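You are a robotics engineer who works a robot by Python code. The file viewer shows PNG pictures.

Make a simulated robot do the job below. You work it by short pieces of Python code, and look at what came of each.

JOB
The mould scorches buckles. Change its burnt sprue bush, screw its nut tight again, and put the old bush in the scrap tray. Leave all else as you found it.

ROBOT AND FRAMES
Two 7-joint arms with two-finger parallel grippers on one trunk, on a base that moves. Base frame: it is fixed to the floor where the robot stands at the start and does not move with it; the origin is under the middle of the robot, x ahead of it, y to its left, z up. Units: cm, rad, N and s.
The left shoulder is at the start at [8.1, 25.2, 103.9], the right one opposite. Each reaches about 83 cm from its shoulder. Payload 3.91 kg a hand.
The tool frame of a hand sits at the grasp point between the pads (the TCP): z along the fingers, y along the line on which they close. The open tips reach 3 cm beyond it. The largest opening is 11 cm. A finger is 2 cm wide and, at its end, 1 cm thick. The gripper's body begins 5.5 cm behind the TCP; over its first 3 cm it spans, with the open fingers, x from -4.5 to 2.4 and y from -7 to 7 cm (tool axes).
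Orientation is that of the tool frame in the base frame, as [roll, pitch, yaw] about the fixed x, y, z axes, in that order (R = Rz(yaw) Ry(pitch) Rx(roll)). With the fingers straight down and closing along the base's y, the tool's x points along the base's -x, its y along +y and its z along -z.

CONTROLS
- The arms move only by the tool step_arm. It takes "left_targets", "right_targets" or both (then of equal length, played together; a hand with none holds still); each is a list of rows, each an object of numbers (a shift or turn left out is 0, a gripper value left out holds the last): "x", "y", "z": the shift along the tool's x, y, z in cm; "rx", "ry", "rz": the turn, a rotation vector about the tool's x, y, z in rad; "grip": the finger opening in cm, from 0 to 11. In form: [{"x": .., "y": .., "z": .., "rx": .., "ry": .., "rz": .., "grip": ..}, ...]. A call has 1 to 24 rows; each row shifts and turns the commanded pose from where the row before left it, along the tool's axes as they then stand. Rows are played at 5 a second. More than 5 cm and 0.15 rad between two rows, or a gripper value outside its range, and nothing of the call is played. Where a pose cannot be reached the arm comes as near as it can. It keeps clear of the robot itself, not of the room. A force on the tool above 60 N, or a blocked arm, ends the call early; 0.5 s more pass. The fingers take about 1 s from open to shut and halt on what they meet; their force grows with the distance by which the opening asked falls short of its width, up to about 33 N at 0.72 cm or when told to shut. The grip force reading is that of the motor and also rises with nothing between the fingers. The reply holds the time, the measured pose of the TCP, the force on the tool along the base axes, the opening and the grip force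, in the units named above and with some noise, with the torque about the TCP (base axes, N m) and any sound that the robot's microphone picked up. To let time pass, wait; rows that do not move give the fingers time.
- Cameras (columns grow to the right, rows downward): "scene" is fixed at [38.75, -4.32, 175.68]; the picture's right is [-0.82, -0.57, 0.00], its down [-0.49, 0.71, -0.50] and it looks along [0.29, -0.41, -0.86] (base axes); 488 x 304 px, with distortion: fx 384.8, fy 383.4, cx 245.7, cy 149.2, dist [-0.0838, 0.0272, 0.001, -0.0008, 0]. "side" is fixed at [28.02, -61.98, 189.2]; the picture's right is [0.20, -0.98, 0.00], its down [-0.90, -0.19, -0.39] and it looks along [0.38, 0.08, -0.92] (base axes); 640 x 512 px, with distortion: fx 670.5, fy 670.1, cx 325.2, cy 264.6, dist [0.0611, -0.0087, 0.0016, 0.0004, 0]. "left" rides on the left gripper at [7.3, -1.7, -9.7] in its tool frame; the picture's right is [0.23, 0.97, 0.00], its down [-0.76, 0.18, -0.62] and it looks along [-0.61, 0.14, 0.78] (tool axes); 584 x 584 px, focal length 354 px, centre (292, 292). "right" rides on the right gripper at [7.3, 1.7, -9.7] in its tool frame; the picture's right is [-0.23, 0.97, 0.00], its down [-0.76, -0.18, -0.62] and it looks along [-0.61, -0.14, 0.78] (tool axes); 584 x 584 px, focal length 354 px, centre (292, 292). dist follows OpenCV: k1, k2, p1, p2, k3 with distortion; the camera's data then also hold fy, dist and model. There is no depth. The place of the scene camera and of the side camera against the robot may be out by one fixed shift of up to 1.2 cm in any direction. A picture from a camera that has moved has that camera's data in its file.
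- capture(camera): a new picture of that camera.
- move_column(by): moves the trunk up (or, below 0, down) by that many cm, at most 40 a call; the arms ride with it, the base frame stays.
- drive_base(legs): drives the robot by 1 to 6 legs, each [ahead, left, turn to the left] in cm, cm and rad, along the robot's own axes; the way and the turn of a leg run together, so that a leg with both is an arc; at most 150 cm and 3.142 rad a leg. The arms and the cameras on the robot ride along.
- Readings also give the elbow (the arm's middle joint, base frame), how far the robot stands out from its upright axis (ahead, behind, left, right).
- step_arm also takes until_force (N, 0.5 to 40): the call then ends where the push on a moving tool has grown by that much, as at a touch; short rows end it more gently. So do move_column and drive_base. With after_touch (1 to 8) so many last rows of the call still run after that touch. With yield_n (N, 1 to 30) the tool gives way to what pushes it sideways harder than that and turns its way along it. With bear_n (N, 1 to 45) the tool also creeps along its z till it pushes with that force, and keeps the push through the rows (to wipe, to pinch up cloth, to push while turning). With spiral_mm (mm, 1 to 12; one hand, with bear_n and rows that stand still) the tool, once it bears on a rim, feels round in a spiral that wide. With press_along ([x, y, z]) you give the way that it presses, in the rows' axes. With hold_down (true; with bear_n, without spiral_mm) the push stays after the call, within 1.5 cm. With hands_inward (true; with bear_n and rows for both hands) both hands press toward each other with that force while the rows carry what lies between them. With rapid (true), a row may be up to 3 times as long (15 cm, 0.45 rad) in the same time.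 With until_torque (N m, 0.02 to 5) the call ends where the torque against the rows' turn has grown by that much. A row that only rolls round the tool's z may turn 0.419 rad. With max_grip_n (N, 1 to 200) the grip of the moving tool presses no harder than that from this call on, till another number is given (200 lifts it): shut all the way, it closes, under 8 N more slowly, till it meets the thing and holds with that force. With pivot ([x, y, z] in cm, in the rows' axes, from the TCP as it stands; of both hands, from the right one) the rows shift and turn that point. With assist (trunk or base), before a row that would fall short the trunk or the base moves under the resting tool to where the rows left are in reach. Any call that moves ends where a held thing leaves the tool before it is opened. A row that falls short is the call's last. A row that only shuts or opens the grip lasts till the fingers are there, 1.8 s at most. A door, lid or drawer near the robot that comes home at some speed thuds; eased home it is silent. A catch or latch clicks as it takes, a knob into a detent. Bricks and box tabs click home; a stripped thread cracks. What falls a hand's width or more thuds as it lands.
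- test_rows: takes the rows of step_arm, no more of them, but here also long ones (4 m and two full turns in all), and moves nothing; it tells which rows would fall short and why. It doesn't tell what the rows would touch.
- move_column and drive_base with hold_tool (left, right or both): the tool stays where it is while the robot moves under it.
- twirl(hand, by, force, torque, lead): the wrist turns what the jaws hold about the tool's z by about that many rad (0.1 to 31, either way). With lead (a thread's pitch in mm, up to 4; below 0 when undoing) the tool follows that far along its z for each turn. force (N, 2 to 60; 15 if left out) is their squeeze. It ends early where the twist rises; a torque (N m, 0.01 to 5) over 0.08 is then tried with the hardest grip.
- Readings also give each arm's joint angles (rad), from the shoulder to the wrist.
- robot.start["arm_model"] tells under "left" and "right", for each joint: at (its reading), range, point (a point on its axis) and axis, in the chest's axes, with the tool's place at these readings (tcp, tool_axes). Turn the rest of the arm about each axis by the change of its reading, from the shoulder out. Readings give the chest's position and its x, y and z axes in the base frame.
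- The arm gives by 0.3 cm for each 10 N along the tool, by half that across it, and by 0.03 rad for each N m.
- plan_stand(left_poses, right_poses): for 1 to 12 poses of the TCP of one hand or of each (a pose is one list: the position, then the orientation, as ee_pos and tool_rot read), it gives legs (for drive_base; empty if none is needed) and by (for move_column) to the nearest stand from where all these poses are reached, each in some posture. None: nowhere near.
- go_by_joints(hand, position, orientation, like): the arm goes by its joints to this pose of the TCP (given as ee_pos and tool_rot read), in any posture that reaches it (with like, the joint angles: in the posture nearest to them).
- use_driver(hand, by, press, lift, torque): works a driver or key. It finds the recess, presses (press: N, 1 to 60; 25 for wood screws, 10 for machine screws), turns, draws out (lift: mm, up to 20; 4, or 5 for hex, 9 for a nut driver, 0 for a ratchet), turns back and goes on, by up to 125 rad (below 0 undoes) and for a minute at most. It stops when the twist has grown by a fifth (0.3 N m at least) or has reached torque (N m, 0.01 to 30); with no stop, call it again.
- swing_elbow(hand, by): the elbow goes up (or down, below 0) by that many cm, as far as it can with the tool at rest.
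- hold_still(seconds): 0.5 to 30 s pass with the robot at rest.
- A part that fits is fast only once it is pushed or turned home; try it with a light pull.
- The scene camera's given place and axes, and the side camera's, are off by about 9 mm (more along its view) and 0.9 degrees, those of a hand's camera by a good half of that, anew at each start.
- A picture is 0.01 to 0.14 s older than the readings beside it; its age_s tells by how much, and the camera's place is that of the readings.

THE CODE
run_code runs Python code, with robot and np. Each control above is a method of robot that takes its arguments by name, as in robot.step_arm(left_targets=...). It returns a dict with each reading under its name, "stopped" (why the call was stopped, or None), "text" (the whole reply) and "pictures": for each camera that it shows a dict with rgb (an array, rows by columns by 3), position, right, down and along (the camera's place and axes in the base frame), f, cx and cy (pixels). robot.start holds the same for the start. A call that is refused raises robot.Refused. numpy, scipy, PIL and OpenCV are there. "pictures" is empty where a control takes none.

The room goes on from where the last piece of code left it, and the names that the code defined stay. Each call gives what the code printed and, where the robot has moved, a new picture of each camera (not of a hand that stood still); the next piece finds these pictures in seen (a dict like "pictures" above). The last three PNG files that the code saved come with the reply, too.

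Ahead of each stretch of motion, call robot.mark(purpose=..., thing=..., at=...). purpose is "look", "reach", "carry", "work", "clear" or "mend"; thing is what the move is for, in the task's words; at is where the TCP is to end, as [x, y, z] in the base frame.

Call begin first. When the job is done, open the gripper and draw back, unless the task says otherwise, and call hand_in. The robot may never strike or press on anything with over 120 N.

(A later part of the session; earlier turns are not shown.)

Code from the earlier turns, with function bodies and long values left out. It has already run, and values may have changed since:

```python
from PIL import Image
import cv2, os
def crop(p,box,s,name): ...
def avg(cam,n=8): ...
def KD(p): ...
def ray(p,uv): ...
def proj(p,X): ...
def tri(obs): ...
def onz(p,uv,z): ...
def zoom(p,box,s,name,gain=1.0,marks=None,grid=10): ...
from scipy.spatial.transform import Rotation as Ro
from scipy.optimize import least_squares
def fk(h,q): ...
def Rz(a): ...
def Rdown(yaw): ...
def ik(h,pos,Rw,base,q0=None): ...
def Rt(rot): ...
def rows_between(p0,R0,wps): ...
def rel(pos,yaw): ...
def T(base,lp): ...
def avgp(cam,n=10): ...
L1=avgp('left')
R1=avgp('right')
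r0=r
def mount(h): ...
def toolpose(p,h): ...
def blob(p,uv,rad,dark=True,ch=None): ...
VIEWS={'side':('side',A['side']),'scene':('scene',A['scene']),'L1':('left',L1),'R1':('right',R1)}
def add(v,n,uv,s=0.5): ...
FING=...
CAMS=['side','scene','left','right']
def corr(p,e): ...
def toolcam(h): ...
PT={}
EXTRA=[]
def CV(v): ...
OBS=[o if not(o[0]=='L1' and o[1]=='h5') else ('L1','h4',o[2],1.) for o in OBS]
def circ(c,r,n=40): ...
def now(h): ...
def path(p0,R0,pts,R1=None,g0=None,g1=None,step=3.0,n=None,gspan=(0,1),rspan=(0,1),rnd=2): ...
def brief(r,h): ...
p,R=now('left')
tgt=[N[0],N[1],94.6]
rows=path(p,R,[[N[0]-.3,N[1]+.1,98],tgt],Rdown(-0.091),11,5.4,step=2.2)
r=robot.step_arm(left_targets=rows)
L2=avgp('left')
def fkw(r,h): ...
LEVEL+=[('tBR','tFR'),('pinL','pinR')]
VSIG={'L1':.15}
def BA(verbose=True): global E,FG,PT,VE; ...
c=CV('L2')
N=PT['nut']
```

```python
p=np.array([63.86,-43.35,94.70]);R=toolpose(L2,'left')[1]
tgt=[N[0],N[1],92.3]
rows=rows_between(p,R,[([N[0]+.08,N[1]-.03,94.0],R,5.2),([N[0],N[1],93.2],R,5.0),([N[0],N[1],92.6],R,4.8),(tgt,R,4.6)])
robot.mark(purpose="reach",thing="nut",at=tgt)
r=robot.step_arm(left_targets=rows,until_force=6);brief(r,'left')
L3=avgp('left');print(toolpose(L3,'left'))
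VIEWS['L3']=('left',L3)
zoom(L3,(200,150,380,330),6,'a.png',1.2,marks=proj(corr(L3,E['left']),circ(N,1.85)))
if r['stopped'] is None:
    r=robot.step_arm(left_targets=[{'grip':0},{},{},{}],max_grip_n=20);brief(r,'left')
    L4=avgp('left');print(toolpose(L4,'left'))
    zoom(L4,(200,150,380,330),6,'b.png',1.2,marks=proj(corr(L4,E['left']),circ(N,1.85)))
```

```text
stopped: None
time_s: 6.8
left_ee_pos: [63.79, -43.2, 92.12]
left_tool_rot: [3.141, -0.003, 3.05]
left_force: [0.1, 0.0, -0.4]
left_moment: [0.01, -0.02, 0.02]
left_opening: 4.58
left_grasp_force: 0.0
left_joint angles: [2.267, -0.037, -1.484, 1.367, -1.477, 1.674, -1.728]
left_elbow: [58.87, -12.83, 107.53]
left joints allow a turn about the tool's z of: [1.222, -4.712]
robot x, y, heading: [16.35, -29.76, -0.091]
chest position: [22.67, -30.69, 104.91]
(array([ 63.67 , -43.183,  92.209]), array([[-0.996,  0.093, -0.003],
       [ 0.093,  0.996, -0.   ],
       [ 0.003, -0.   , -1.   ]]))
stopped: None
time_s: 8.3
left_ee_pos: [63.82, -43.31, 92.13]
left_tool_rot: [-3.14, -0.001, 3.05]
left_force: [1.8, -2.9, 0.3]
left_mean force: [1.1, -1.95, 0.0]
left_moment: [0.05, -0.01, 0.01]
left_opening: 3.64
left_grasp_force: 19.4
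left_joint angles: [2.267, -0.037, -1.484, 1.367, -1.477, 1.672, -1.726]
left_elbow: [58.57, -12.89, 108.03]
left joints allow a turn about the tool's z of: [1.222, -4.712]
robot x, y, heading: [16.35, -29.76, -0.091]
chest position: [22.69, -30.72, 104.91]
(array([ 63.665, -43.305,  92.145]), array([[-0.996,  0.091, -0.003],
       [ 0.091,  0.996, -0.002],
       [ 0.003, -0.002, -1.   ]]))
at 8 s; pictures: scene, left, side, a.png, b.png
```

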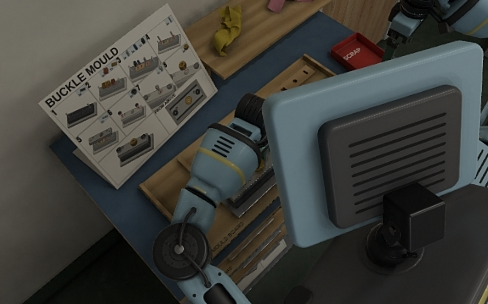

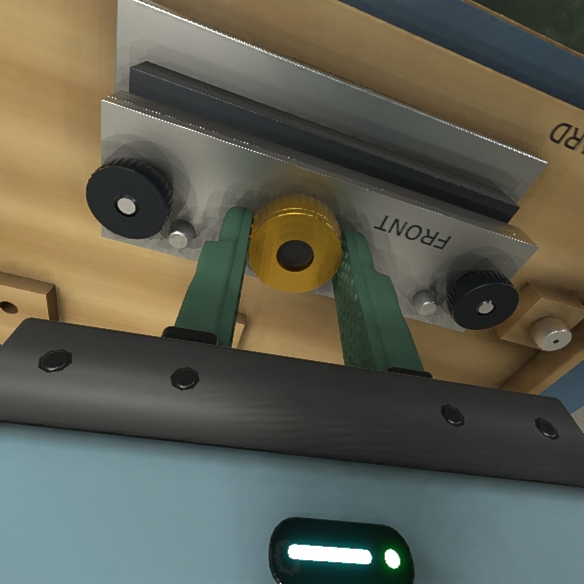

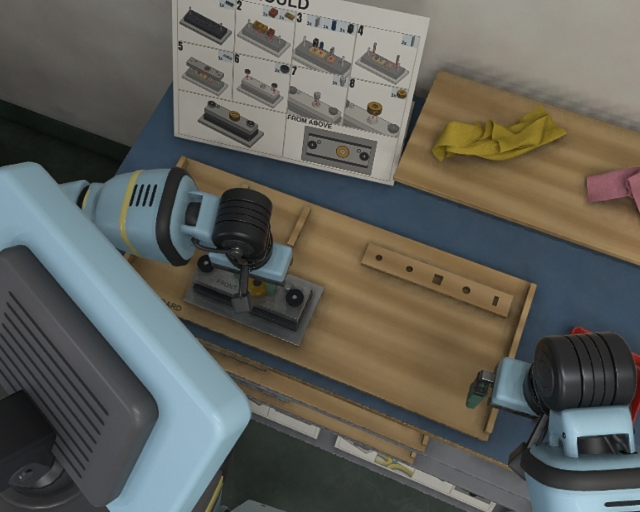

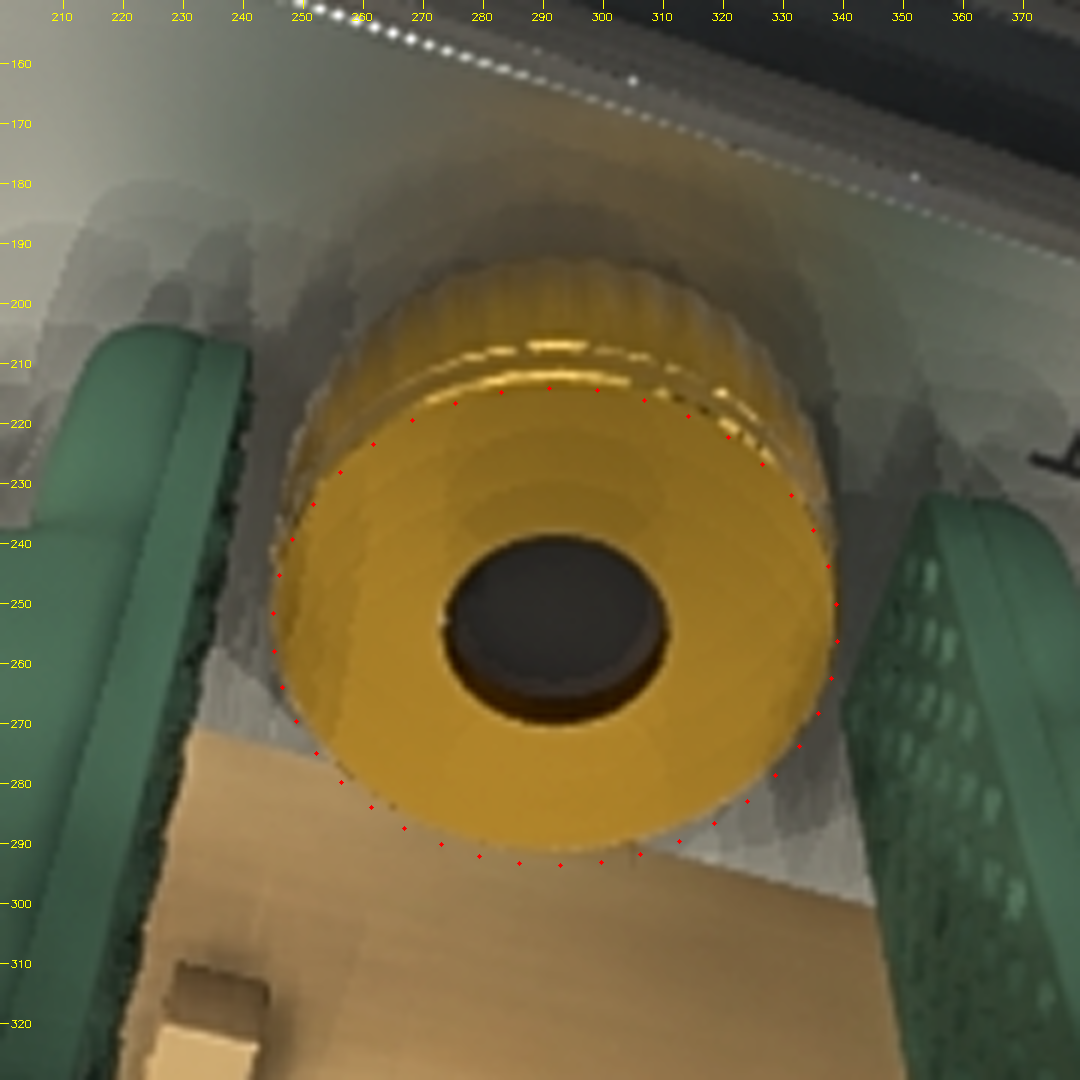

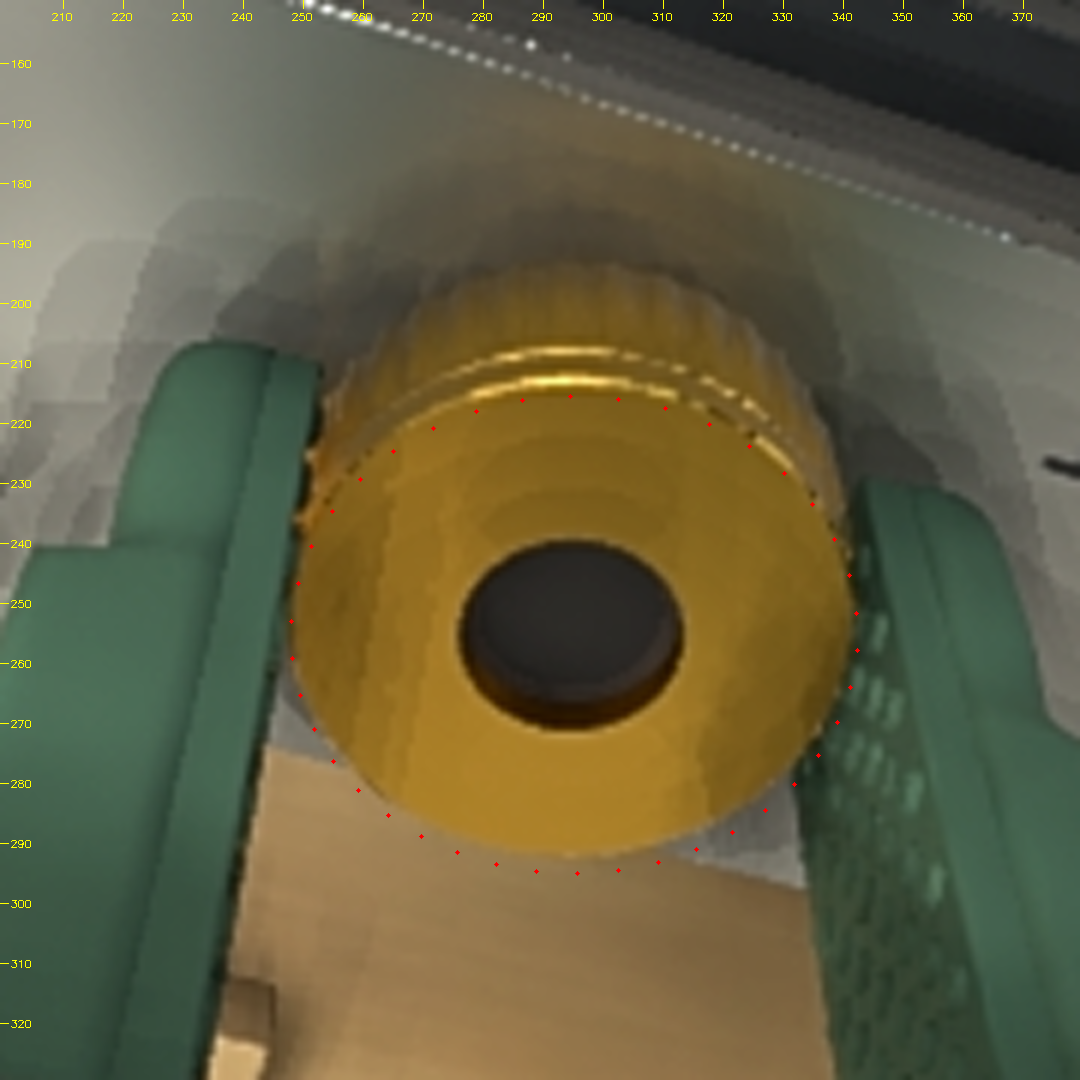

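```python
VIEWS['L4']=('left',L4)
add('L4','nut',blob(L4,(294.7,255.3),24),.4);add('L4','kR',blob(L4,(126.5,206),12,False),.5);add('L4','kL',blob(L4,(485,307.5),9,False),.7)
add('L4','pFL',(547.5,161.5),1);add('L4','tFL',(539,246),1);add('L4','tFR',(102.5,98.5),1);add('L4','new',blob(L4,(556,341.5),6),.6)
add('L3','nut',blob(L3,(292,254.3),24),.4)
FING.append(('left',4.58,[(241.2,207.5),None,(353.3,231.7),(339.7,267.5)]))
FING.append(('left',3.64,[(252.8,210.3),None,(342.6,229.3),None]))
BA()
for v in['L3','L4']:
    t,R=toolpose(corr(VIEWS[v][1],VE[v]),'left');print(v,R.T@(PT['nut']-t))
zoom(L4,(60,60,584,380),3,'a.png',1.2,marks=proj(CV('L4'),list(PT.values())),grid=20)
```

```text
cost 20.29661077579213 fg [ 0.964  3.024  0.088  0.    -0.   ]
side [ 0.2    0.119 -0.159] [-0.244 -0.246  0.096]
scene [-0.361 -0.077  0.351] [ 0.022 -0.196  0.38 ]
left [-0.055  0.117 -0.563] [-0.22 -0.02 -0.07]
right [ 0.018  0.072 -1.061] [ 0.112 -0.127 -0.181]
L1 [0.181 0.031 0.084] [-0.062 -0.012 -0.013]
R1 [-0.004 -0.004 -0.003] [ 0.016 -0.021 -0.006]
L2 [-0.077 -0.013 -0.049] [ 0.089  0.045 -0.043]
L3 [ 0.017 -0.004  0.01 ] [-0.023 -0.007 -0.001]
L4 [0.03  0.016 0.022] [-0.03  -0.011  0.022]
h1 [ 70.544 -81.453  84.385] [0.176 0.174 0.201]
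h2 [ 71.468 -76.536  84.384] [0.17  0.156 0.198]
h3 [ 72.381 -71.642  84.384] [0.165 0.141 0.197]
h4 [ 73.304 -66.699  84.383] [0.153 0.126 0.195]
h5 [ 74.323 -61.303  84.383] [0.149 0.111 0.195]
kL [ 65.196 -34.379  90.426] [0.091 0.082 0.137]
kR [ 62.386 -49.601  90.431] [0.076 0.053 0.138]
new [ 70.586 -24.837  86.132] [0.13  0.142 0.176]
nut [ 63.545 -43.262  90.588] [0.114 0.038 0.191]
pBL [ 71.157 -32.639  84.076] [0.163 0.138 0.191]
pBR [ 67.195 -53.247  84.076] [0.165 0.134 0.191]
pFL [ 60.282 -30.651  84.076] [0.083 0.116 0.189]
pFR [ 56.504 -51.361  84.076] [0.082 0.08  0.19 ]
pinL [ 66.094 -36.496  89.797] [0.17  0.119 0.252]
pinR [ 63.979 -48.044  89.797] [0.143 0.071 0.254]
tBL [ 68.208 -33.416  88.821] [0.126 0.102 0.16 ]
tBR [ 64.841 -51.584  88.821] [0.108 0.085 0.163]
tFL [ 62.704 -32.402  88.823] [0.087 0.106 0.159]
tFR [ 59.333 -50.559  88.821] [0.067 0.067 0.16 ]
  res scene tBL [-0.292 -1.086]
  res scene tFL [-1.072 -0.326]
  res L4 tFR [-1.102  0.324]
L3 [ 0.135 -0.086  1.635]
L4 [0.153 0.018 1.583]
at 8 s; pictures: a.png
```

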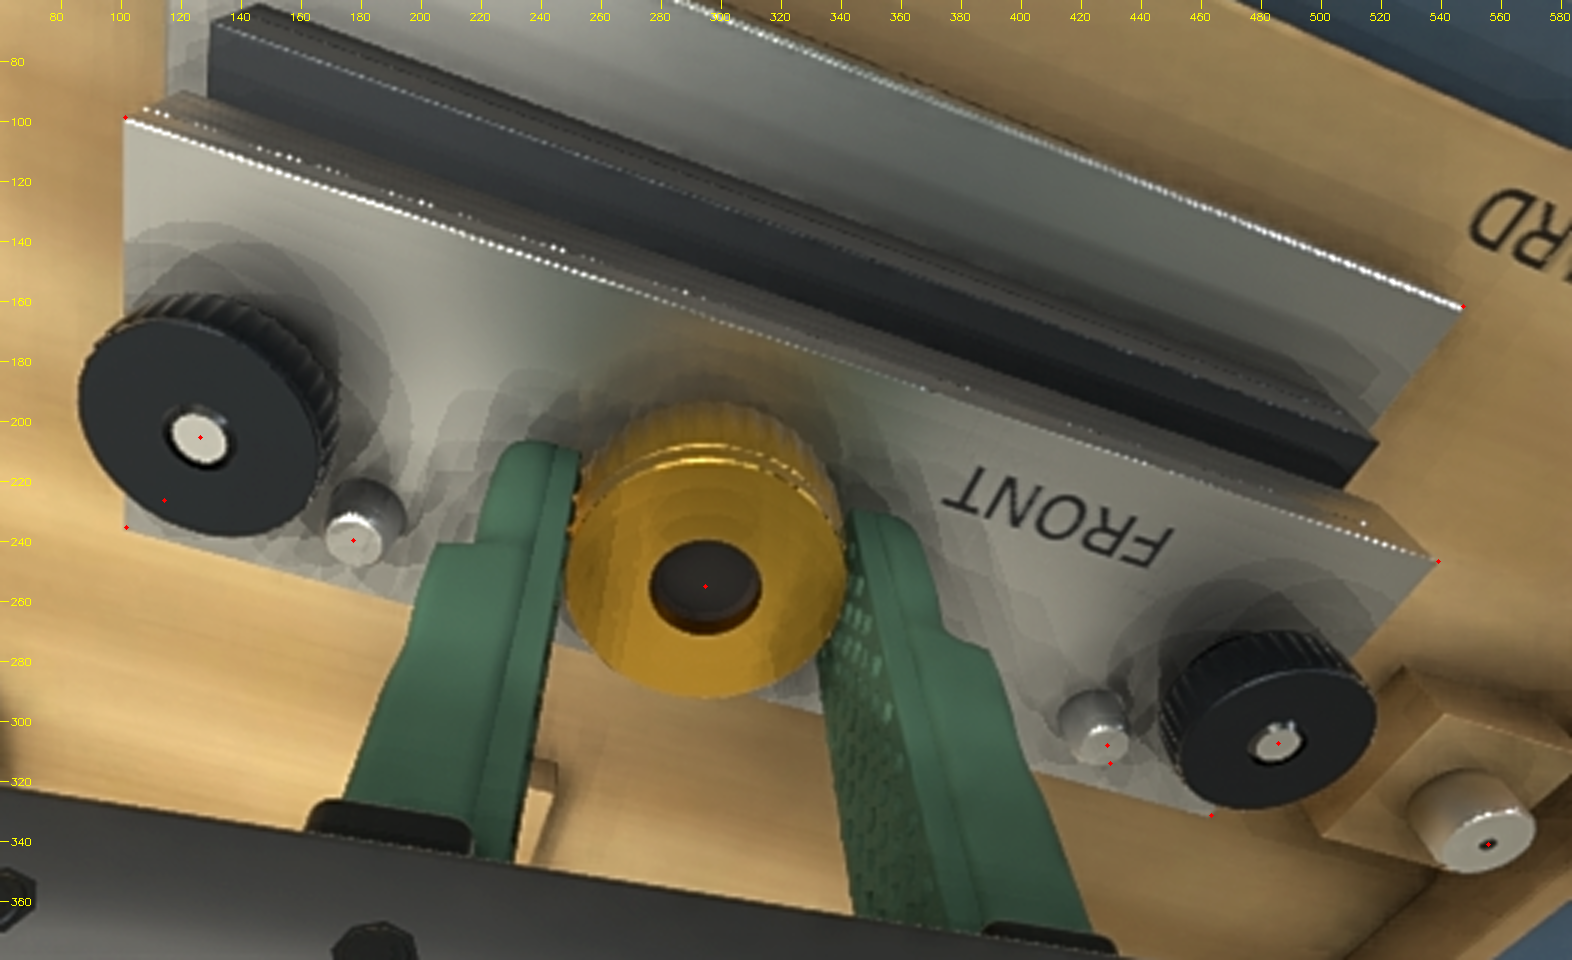

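```python
robot.mark(purpose="work",thing="nut",at=[63.6,-43.3,92.4])
r=robot.twirl(hand='left',by=-6.3,force=35,lead=-1.5);brief(r,'left')
L5=avgp('left');print(toolpose(L5,'left'))
zoom(L5,(200,150,380,330),6,'a.png',1.2,marks=proj(corr(L5,E['left']),circ(PT['nut'],1.85)))
```

```text
stopped: None
time_s: 30.8
left_ee_pos: [63.71, -43.39, 92.36]
left_tool_rot: [-3.14, -0.003, -0.071]
left_force: [0.2, 0.8, 1.0]
left_mean force: [-0.32, -0.02, -0.01]
left_moment: [0.01, 0.0, 0.02]
left_opening: 5.51
left_grasp_force: 0.1
left_joint angles: [2.304, -0.037, -1.525, 1.372, -1.436, 1.641, 1.438]
left_elbow: [58.62, -13.11, 108.58]
robot x, y, heading: [16.35, -29.76, -0.091]
chest position: [22.67, -30.69, 104.91]
fingers rolled: -6.301
strokes: 3
(array([ 63.472, -43.339,  92.417]), array([[ 0.997, -0.072,  0.003],
       [-0.072, -0.997,  0.003],
       [ 0.002, -0.003, -1.   ]]))
at 31 s; pictures: scene, left, side, a.png
```

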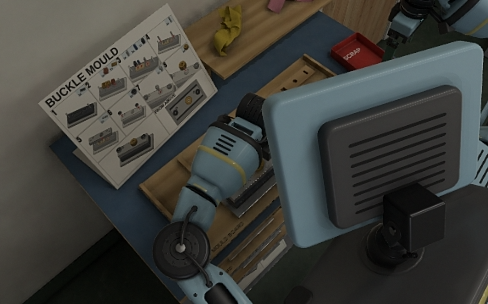

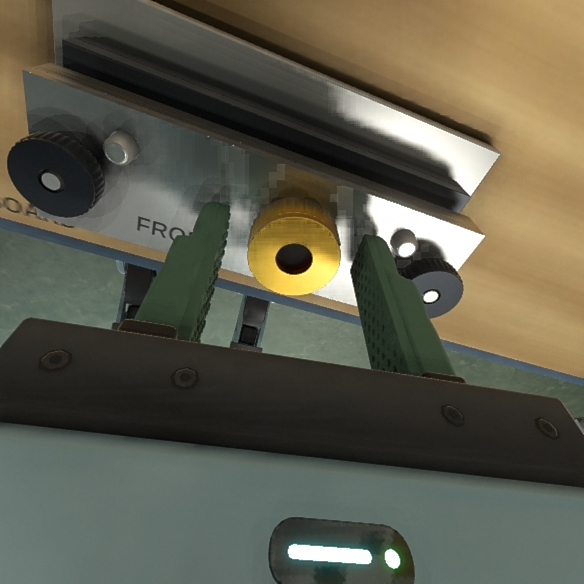

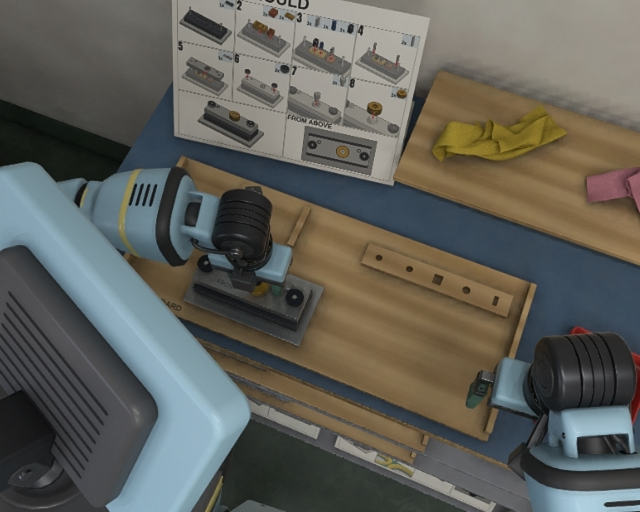

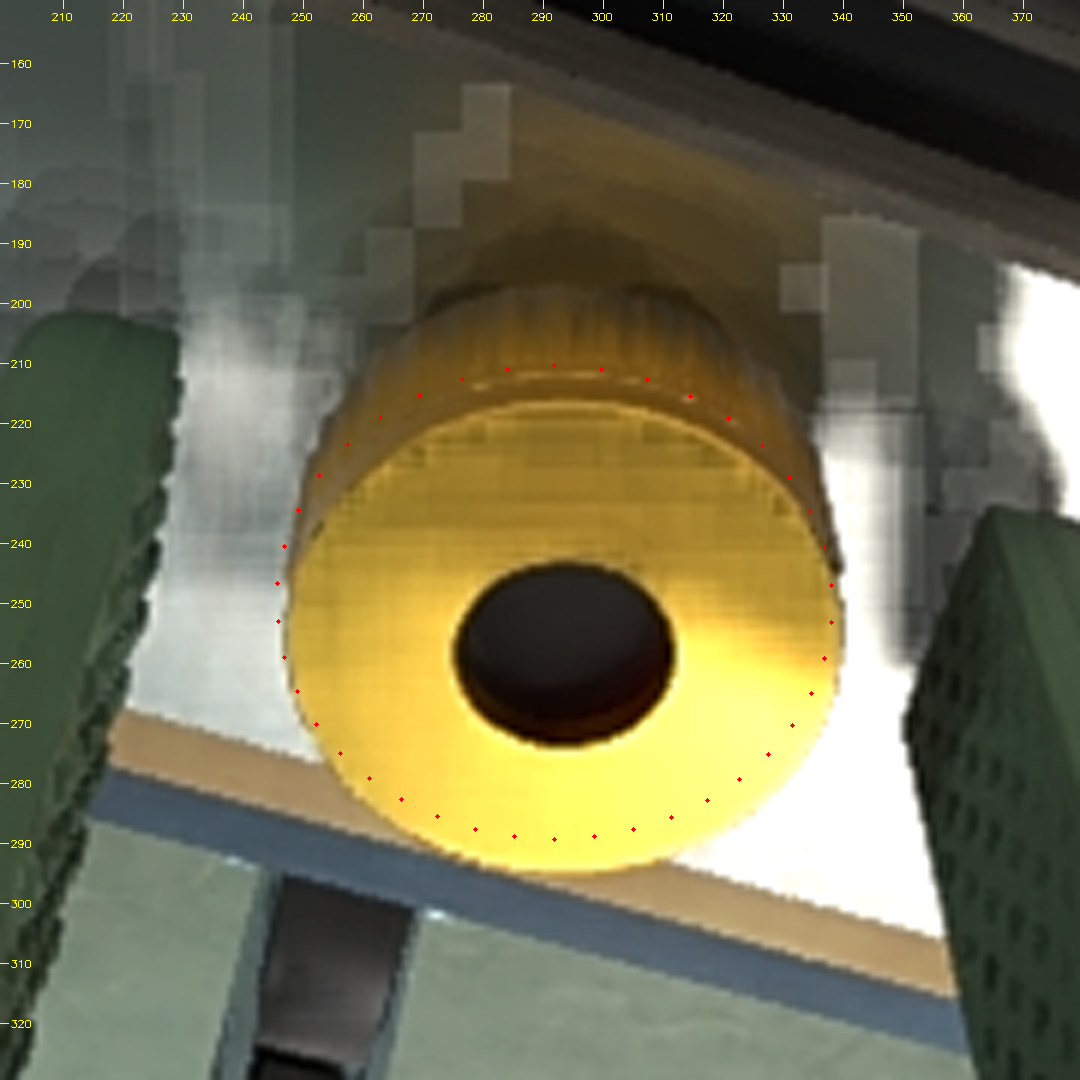

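```python
VIEWS['L5']=('left',L5)
add('L5','kL',blob(L5,(49.5,180),13,False),.7);add('L5','kR',blob(L5,(431,296),10,False),.7)
add('L5','nut5',blob(L5,(293.7,258.5),24),.4);add('L5','tBL',(23,70),1.2);add('L5','tBR',(485,236),1.2);add('L5','pBR',(500,154),1.2)
add('L5','pinR',(407,249.5),1.2)
EXTRA.append(lambda P:(P['nut5'][:2]-P['nut'][:2])/.02)
BA()
for v in['L4','L5']:
    t,R=toolpose(corr(VIEWS[v][1],VE[v]),'left');print(v,t,R.T@(PT['nut5']-t))
zoom(L5,(0,50,524,340),3,'a.png',1.2,marks=proj(CV('L5'),list(PT.values())),grid=20)
```

```text
cost 22.94007504265437 fg [ 0.965  3.023  0.093 -0.    -0.   ]
side [ 0.103  0.117 -0.067] [-0.248 -0.2    0.103]
scene [-0.289 -0.129  0.55 ] [ 0.01  -0.212  0.372]
left [-0.081  0.114 -0.582] [-0.24   0.067 -0.044]
right [ 0.009  0.077 -1.075] [ 0.119 -0.1   -0.179]
L1 [0.191 0.006 0.088] [-0.064 -0.029 -0.011]
R1 [-0.004 -0.002 -0.003] [ 0.018 -0.015 -0.006]
L2 [-0.081 -0.024 -0.025] [ 0.087  0.033 -0.028]
L3 [ 0.026 -0.011  0.016] [-0.034 -0.018 -0.002]
L4 [0.026 0.006 0.049] [-0.041 -0.012  0.03 ]
L5 [ 0.004  0.033 -0.05 ] [ 0.039 -0.031 -0.023]
h1 [ 70.521 -81.422  84.415] [0.162 0.163 0.184]
h2 [ 71.444 -76.51   84.415] [0.155 0.146 0.181]
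h3 [ 72.357 -71.621  84.414] [0.149 0.133 0.179]
h4 [ 73.282 -66.679  84.414] [0.135 0.118 0.178]
h5 [ 74.299 -61.293  84.414] [0.129 0.106 0.178]
kL [ 65.148 -34.425  90.537] [0.045 0.055 0.086]
kR [ 62.337 -49.584  90.547] [0.04  0.042 0.086]
new [ 70.525 -24.904  86.259] [0.102 0.124 0.143]
nut [ 63.519 -43.283  90.657] [0.092 0.033 0.165]
nut5 [ 63.52  -43.292  90.705] [0.094 0.036 0.166]
pBL [ 71.093 -32.688  84.216] [0.136 0.127 0.14 ]
pBR [ 67.127 -53.294  84.219] [0.075 0.089 0.138]
pFL [ 60.25  -30.712  84.216] [0.062 0.09  0.137]
pFR [ 56.483 -51.338  84.216] [0.07  0.072 0.139]
pinL [ 66.14  -36.471  89.755] [0.07  0.061 0.105]
pinR [ 64.014 -48.078  89.752] [0.049 0.044 0.102]
tBL [ 68.155 -33.468  88.926] [0.057 0.065 0.097]
tBR [ 64.788 -51.57   88.931] [0.054 0.06  0.099]
tFL [ 62.669 -32.452  88.928] [0.054 0.073 0.097]
tFR [ 59.307 -50.542  88.928] [0.044 0.052 0.098]
  res scene tBL [-0.266 -1.11 ]
  res scene tFL [-1.067 -0.336]
  res L4 tFR [-1.181  0.282]
L4 [ 63.699 -43.301  92.199] [ 0.175 -0.004  1.495]
L5 [ 63.481 -43.299  92.362] [ 0.033 -0.003  1.657]
at 31 s; pictures: a.png
```

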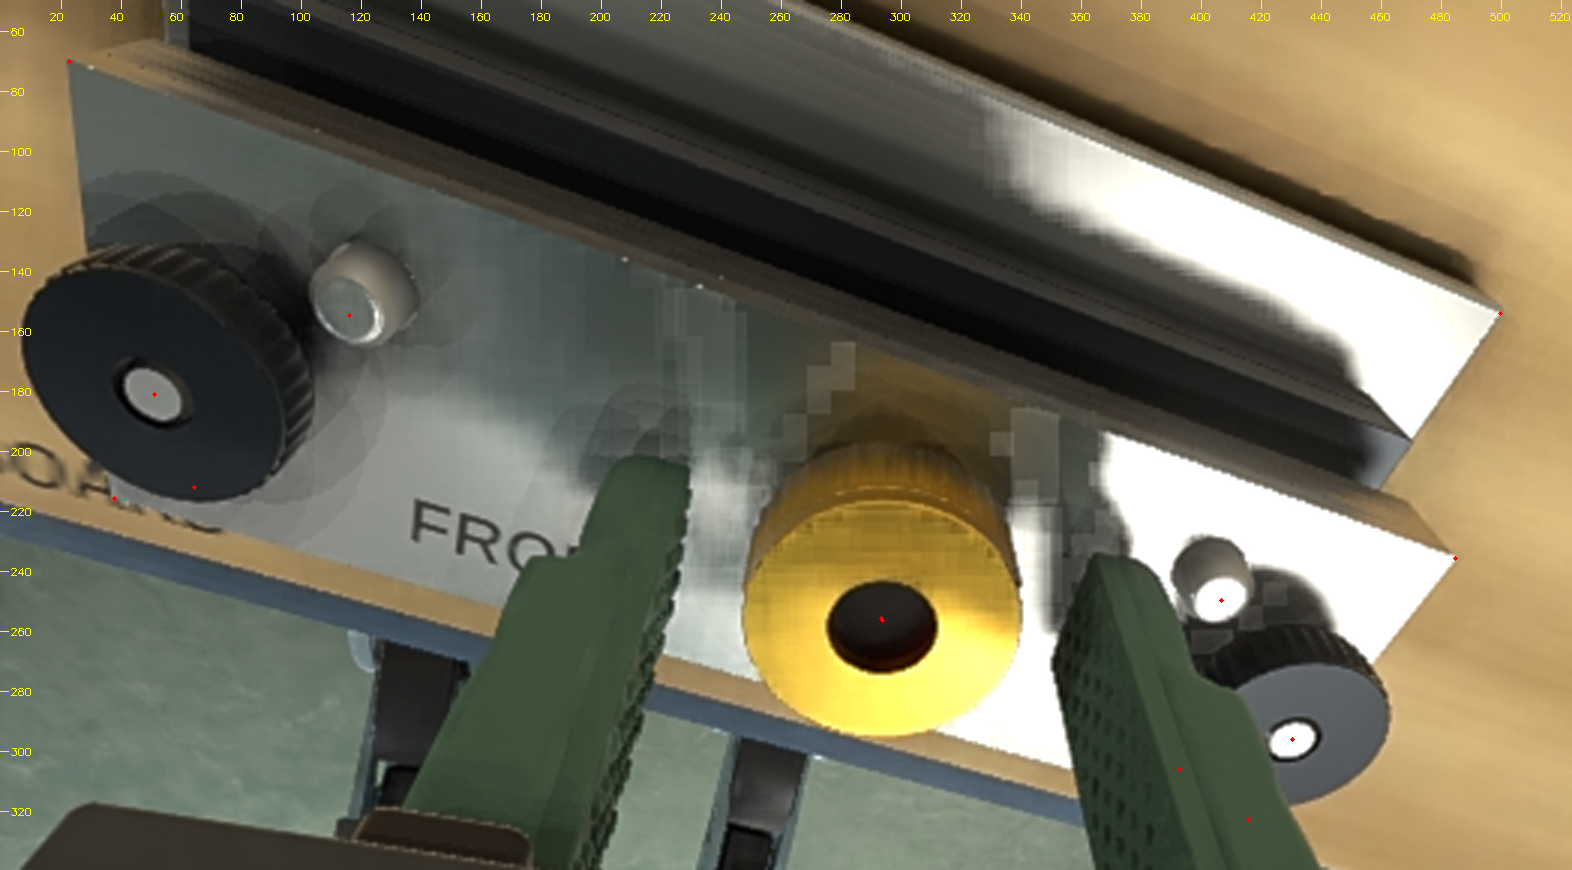

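```python
zoom(L4,(268,232,322,280),14,'c1.png',4.0);zoom(L5,(268,232,322,280),14,'c2.png',4.0)
Image.fromarray(np.hstack([np.array(Image.open('c1.png')),np.array(Image.open('c2.png'))])).save('a.png')
zoom(L4,(250,180,340,230),9,'c1.png',2.0);zoom(L5,(250,180,340,230),9,'c2.png',2.5)
Image.fromarray(np.hstack([np.array(Image.open('c1.png')),np.array(Image.open('c2.png'))])).save('b.png')
os.remove('c1.png');os.remove('c2.png')
from scipy.ndimage import map_coordinates
def edgefit(p,cv,c0,rad,z,w=.18,ang=None,ch=0,sign=0):
    g=cv2.GaussianBlur(p['rgb'].astype(np.float32),(0,0),.6);g=g[...,ch] if ch is not None else g.mean(2)
    out=[]
    for a in (np.linspace(0,2*np.pi,48,endpoint=False) if ang is None else ang):
        rr=np.linspace(rad-w,rad+w,61);uv=proj(cv,[[c0[0]+q*np.cos(a),c0[1]+q*np.sin(a),z] for q in rr])
        s=np.gradient(map_coordinates(g,[uv[:,1],uv[:,0]],order=3));s=np.abs(s) if sign==0 else s*sign
        out.append(uv[np.argmax(s)])
    return np.array(out)
def circfit(cv,uvs,z):
    X=np.array([onz(cv,u,z)[:2] for u in uvs])
    s=least_squares(lambda q:np.linalg.norm(X-q[:2],axis=1)-q[2],np.r_[X.mean(0),1],loss='cauchy',f_scale=.015);return s.x,np.median(np.abs(s.fun))
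for v in['L2','L3','L4','L5']:
    e=edgefit(VIEWS[v][1],CV(v),PT['nut'],.7,90.68,sign=1)
    print(v,[circfit(CV(v),e,z)[0] for z in(90.6,90.7,90.8,90.9)])
```

```text
L2 [array([ 63.575, -43.264,   0.743]), array([ 63.523, -43.272,   0.737]), array([ 63.471, -43.281,   0.732]), array([ 63.419, -43.289,   0.727])]
L3 [array([ 63.594, -43.271,   0.745]), array([ 63.531, -43.28 ,   0.739]), array([ 63.467, -43.289,   0.733]), array([ 63.403, -43.297,   0.727])]
L4 [array([ 63.596, -43.272,   0.746]), array([ 63.532, -43.282,   0.74 ]), array([ 63.468, -43.292,   0.734]), array([ 63.404, -43.301,   0.727])]
L5 [array([ 63.326, -43.323,   0.747]), array([ 63.391, -43.312,   0.741]), array([ 63.456, -43.302,   0.735]), array([ 63.52 , -43.291,   0.729])]
at 31 s; pictures: a.png, b.png
```

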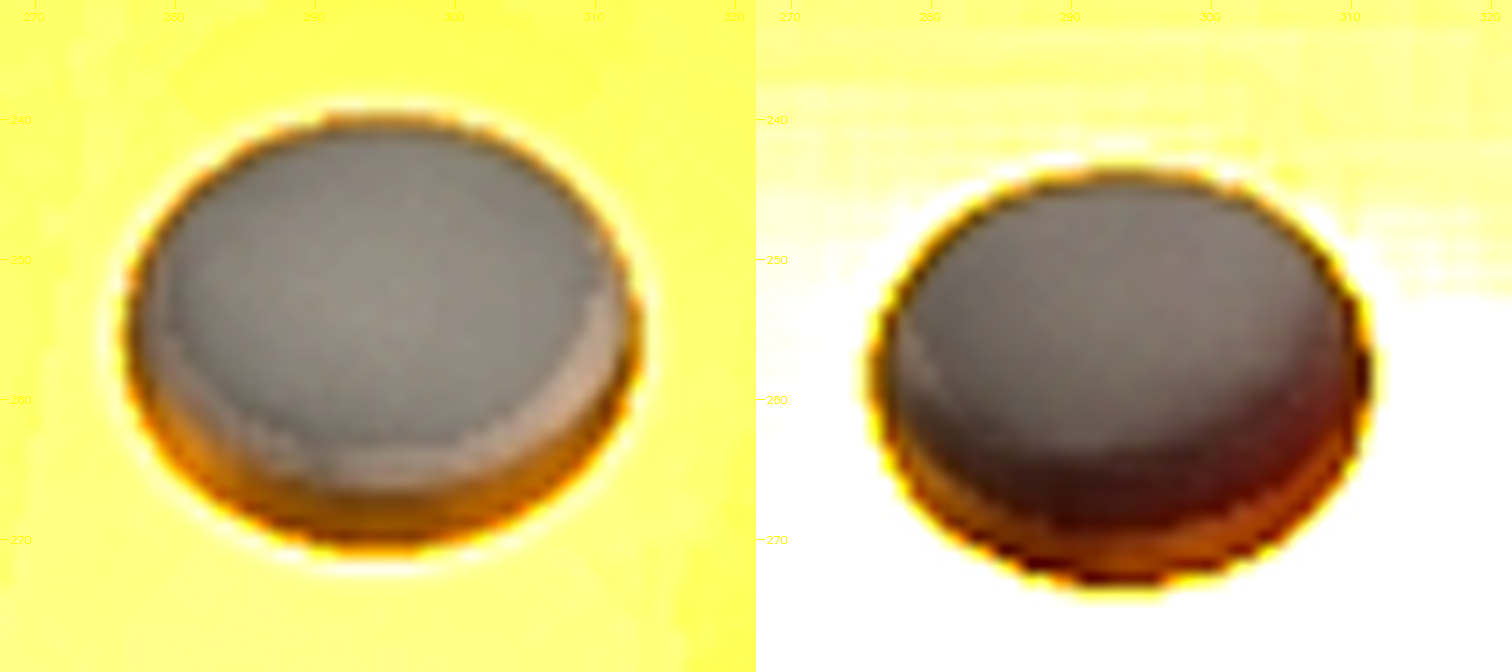

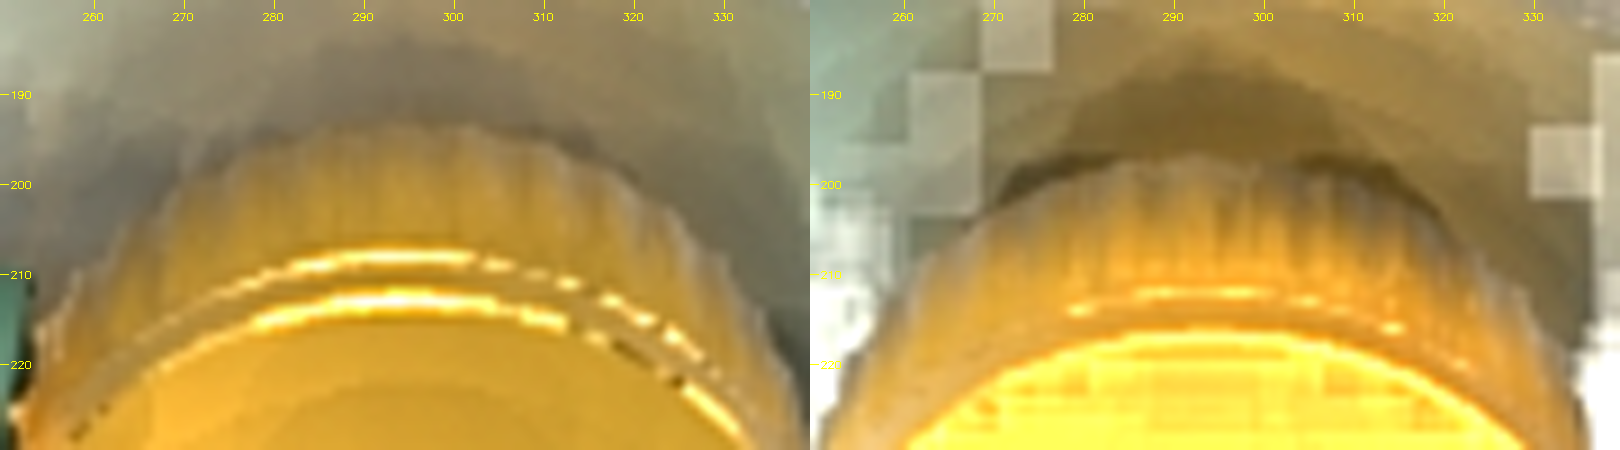

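```python
robot.mark(purpose="work",thing="nut",at=[63.55,-43.3,93.0])
r=robot.twirl(hand='left',by=-25,force=20,lead=-1.75);brief(r,'left')
L6=avgp('left');print(toolpose(L6,'left'))
zoom(L6,(200,150,380,330),6,'a.png',1.2,marks=proj(corr(L6,E['left']),circ(PT['nut'],1.85)))
```

```text
stopped: it has come off its thread and is still held
time_s: 98.2
left_ee_pos: [63.67, -43.23, 93.31]
left_tool_rot: [-3.136, 0.001, 1.157]
left_force: [-0.6, 0.7, -1.0]
left_moment: [-0.02, -0.02, -0.01]
left_opening: 3.66
left_grasp_force: 19.2
left_joint angles: [2.255, -0.045, -1.435, 1.358, -1.497, 1.721, 2.667]
left_elbow: [58.77, -13.24, 107.44]
robot x, y, heading: [16.35, -29.76, -0.091]
chest position: [22.68, -30.7, 104.91]
fingers rolled: -16.93
strokes: 6
stopped: it has come off its thread and is still held
(array([ 63.473, -43.253,  93.311]), array([[ 0.402,  0.916, -0.005],
       [ 0.916, -0.402,  0.001],
       [-0.001, -0.005, -1.   ]]))
at 98 s; pictures: scene, left, side, a.png
```

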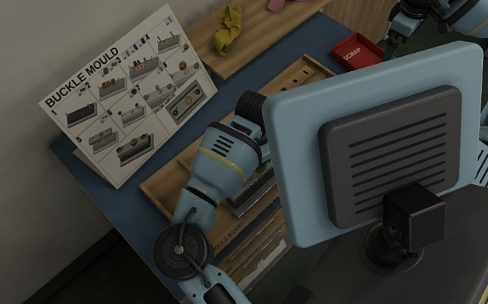

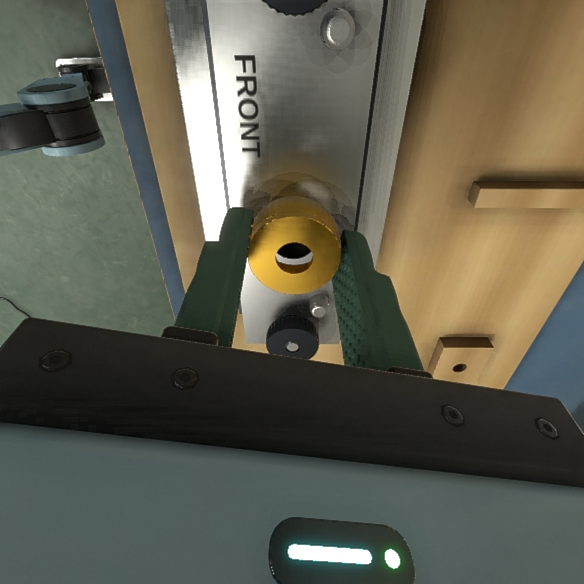

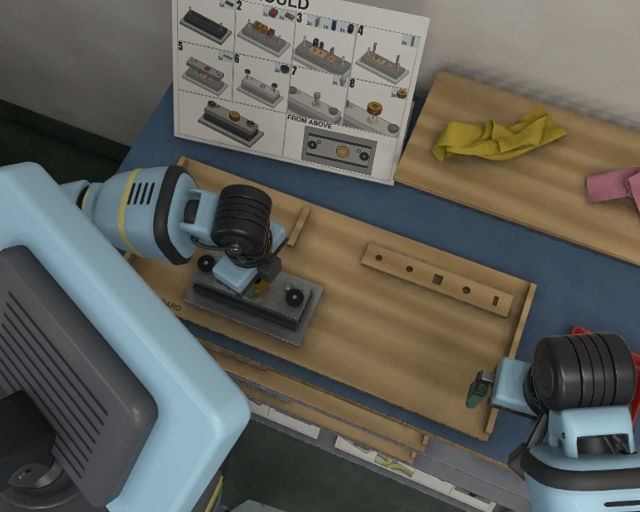

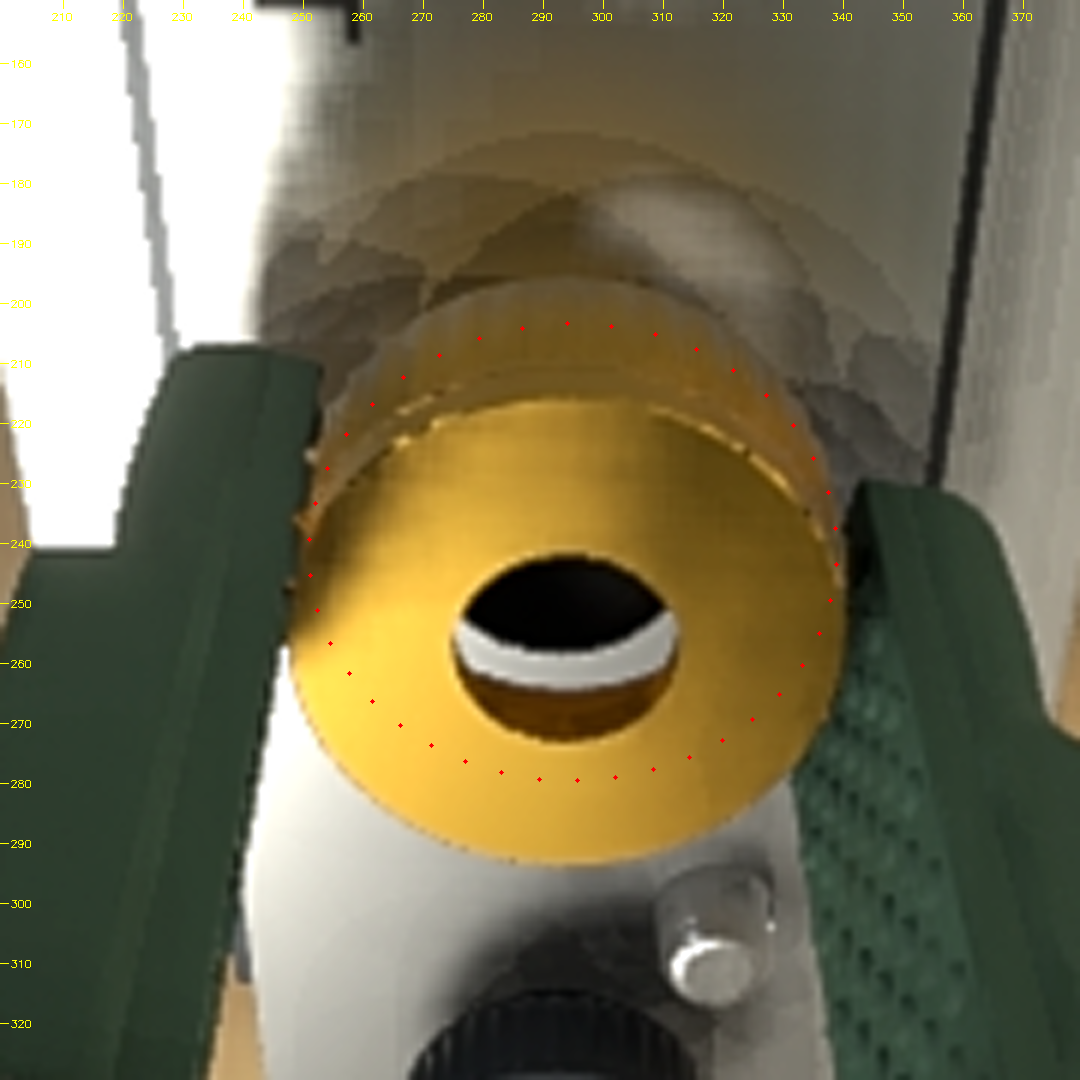

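```python
pOff=np.array([63.55,-43.25,93.31]);ROff=toolpose(L6,'left')[1]
park=[62,-4,99]
rows=path(pOff,ROff,[pOff+[0,0,5.7],park],step=4.2)
print(len(rows),[ (round(x['x'],2),round(x['y'],2),round(x['z'],2)) for x in rows[:5]])
t=robot.test_rows(left_targets=rows)['text'];print(t)
if 'every row' in t:
    robot.mark(purpose="carry",thing="nut",at=park)
    r=robot.step_arm(left_targets=rows);brief(r,'left');print(r['right_joint angles'])
```

```text
13 [(-0.0, -0.0, -0.8), (0.17, -0.1, -2.36), (2.58, -1.27, -2.15), (3.72, -1.81, -0.38), (3.75, -1.82, 0.0)]
every row is in reach
stopped: None
time_s: 101.2
left_ee_pos: [62.03, -3.97, 99.14]
left_tool_rot: [-3.136, 0.001, 1.157]
left_force: [-0.4, -0.5, -0.2]
left_moment: [0.02, 0.02, -0.02]
left_opening: 3.66
left_grasp_force: 19.7
left_joint angles: [2.464, 1.098, -1.477, 2.051, -1.265, 1.831, 2.25]
left_elbow: [46.09, 20.83, 109.43]
left joints allow a turn about the tool's z of: [5.236, -0.698]
robot x, y, heading: [16.35, -29.76, -0.091]
chest position: [22.68, -30.69, 104.88]
[0.759, 1.888, 0.311, 1.838, 2.032, -1.93, 0.375]
at 101 s; pictures: scene, left, side
```

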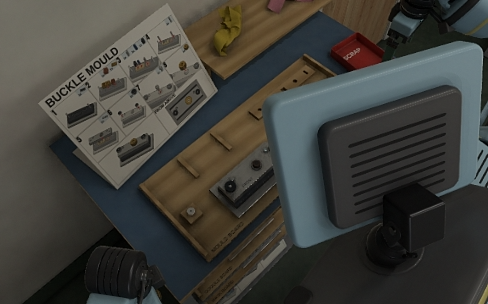

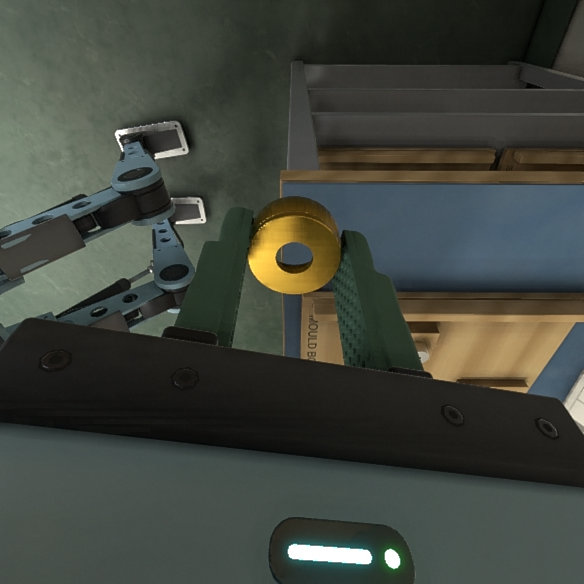

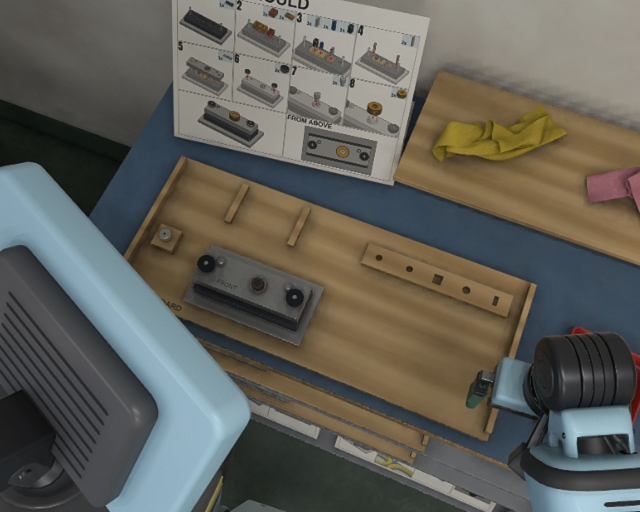

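```python
S2=avgp('side');zoom(S2,(190,240,330,350),9,'a.png',1.7,marks=proj(corr(S2,E['side']),[[63.52,-43.29,90.35]]))
C2=avgp('scene');zoom(C2,(215,135,295,215),12,'b.png',2.2)
L7=avgp('left')
base=(16.35,-29.76,-0.091)
yawR=-0.18
pre=np.array([62.0,-44.5,100.5])
q,e,pts=ik('right',pre,Rdown(yawR),base,np.array([2.25,0.4,-1.3,1.8,1.5,-1.85,1.2]));print(q,e,pts[3])
q0=np.array(r['right_joint angles']);CR=np.array(r['chest axes']).T;C=np.array(r['chest position'])
for s in np.linspace(0,1,11):
    p,R,pts=fk('right',q0+(q-q0)*s);print(round(s,1),C+CR@p,(CR@R)[:,2],C+CR@pts[3])
for pos in [(63.5,-43.3,92.6),(70.5,-24.9,88.3),(70.5,-24.9,97),(58,-97,87)]:
    print(pos,ik('right',pos,Rdown(yawR),base,q)[:2])
qpre=q
```

```text
[ 2.269  0.481 -1.23   1.812  1.772 -1.924  1.473] 1.6296574350556706e-05 [ 51.33  -71.211 108.318]
0.0 [ 47.872 -81.896 108.414] [ 0.     0.002 -1.   ] [ 19.956 -87.212 115.349]
0.1 [ 47.927 -82.873 104.968] [ 0.023  0.124 -0.992] [ 19.751 -88.546 110.694]
0.2 [ 49.14  -82.252 101.569] [ 0.034  0.236 -0.971] [ 21.005 -89.244 106.212]
0.3 [ 51.316 -80.107  98.725] [ 0.029  0.329 -0.944] [ 23.599 -89.277 102.321]
0.4 [ 54.072 -76.608  96.789] [ 0.006  0.395 -0.919] [ 27.291 -88.631  99.383]
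0.5 [ 56.934 -72.009  95.911] [-0.029  0.426 -0.904] [ 31.74  -87.305  97.664]
0.6 [ 59.444 -66.637  96.018] [-0.067  0.418 -0.906] [ 36.54  -85.313  97.318]
0.7 [ 61.258 -60.865  96.862] [-0.094  0.369 -0.925] [ 41.262 -82.689  98.362]
0.8 [ 62.212 -55.081  98.09 ] [-0.099  0.279 -0.955] [ 45.495 -79.483 100.689]
0.9 [ 62.349 -49.659  99.351] [-0.069  0.153 -0.986] [ 48.884 -75.763 104.075]
1.0 [ 61.895 -44.926 100.385] [-0.  0. -1.] [ 51.165 -71.611 108.206]
(63.5, -43.3, 92.6) (array([ 2.145,  0.472, -1.322,  1.829,  1.623, -1.808,  1.451]), np.float64(8.40536102225547e-06))
(70.5, -24.9, 88.3) (array([ 2.156, -0.122, -1.452,  1.122,  1.517, -1.678,  1.33 ]), np.float64(7.482693720806105e-05))
(70.5, -24.9, 97) (array([ 2.302, -0.154, -1.373,  1.037,  1.606, -1.793,  1.299]), np.float64(9.257229759832811e-05))
(58, -97, 87) (array([ 2.063,  1.378, -1.386,  1.287,  1.527, -1.655, -0.006]), np.float64(8.150617343062642e-05))
at 101 s; pictures: a.png, b.png
```

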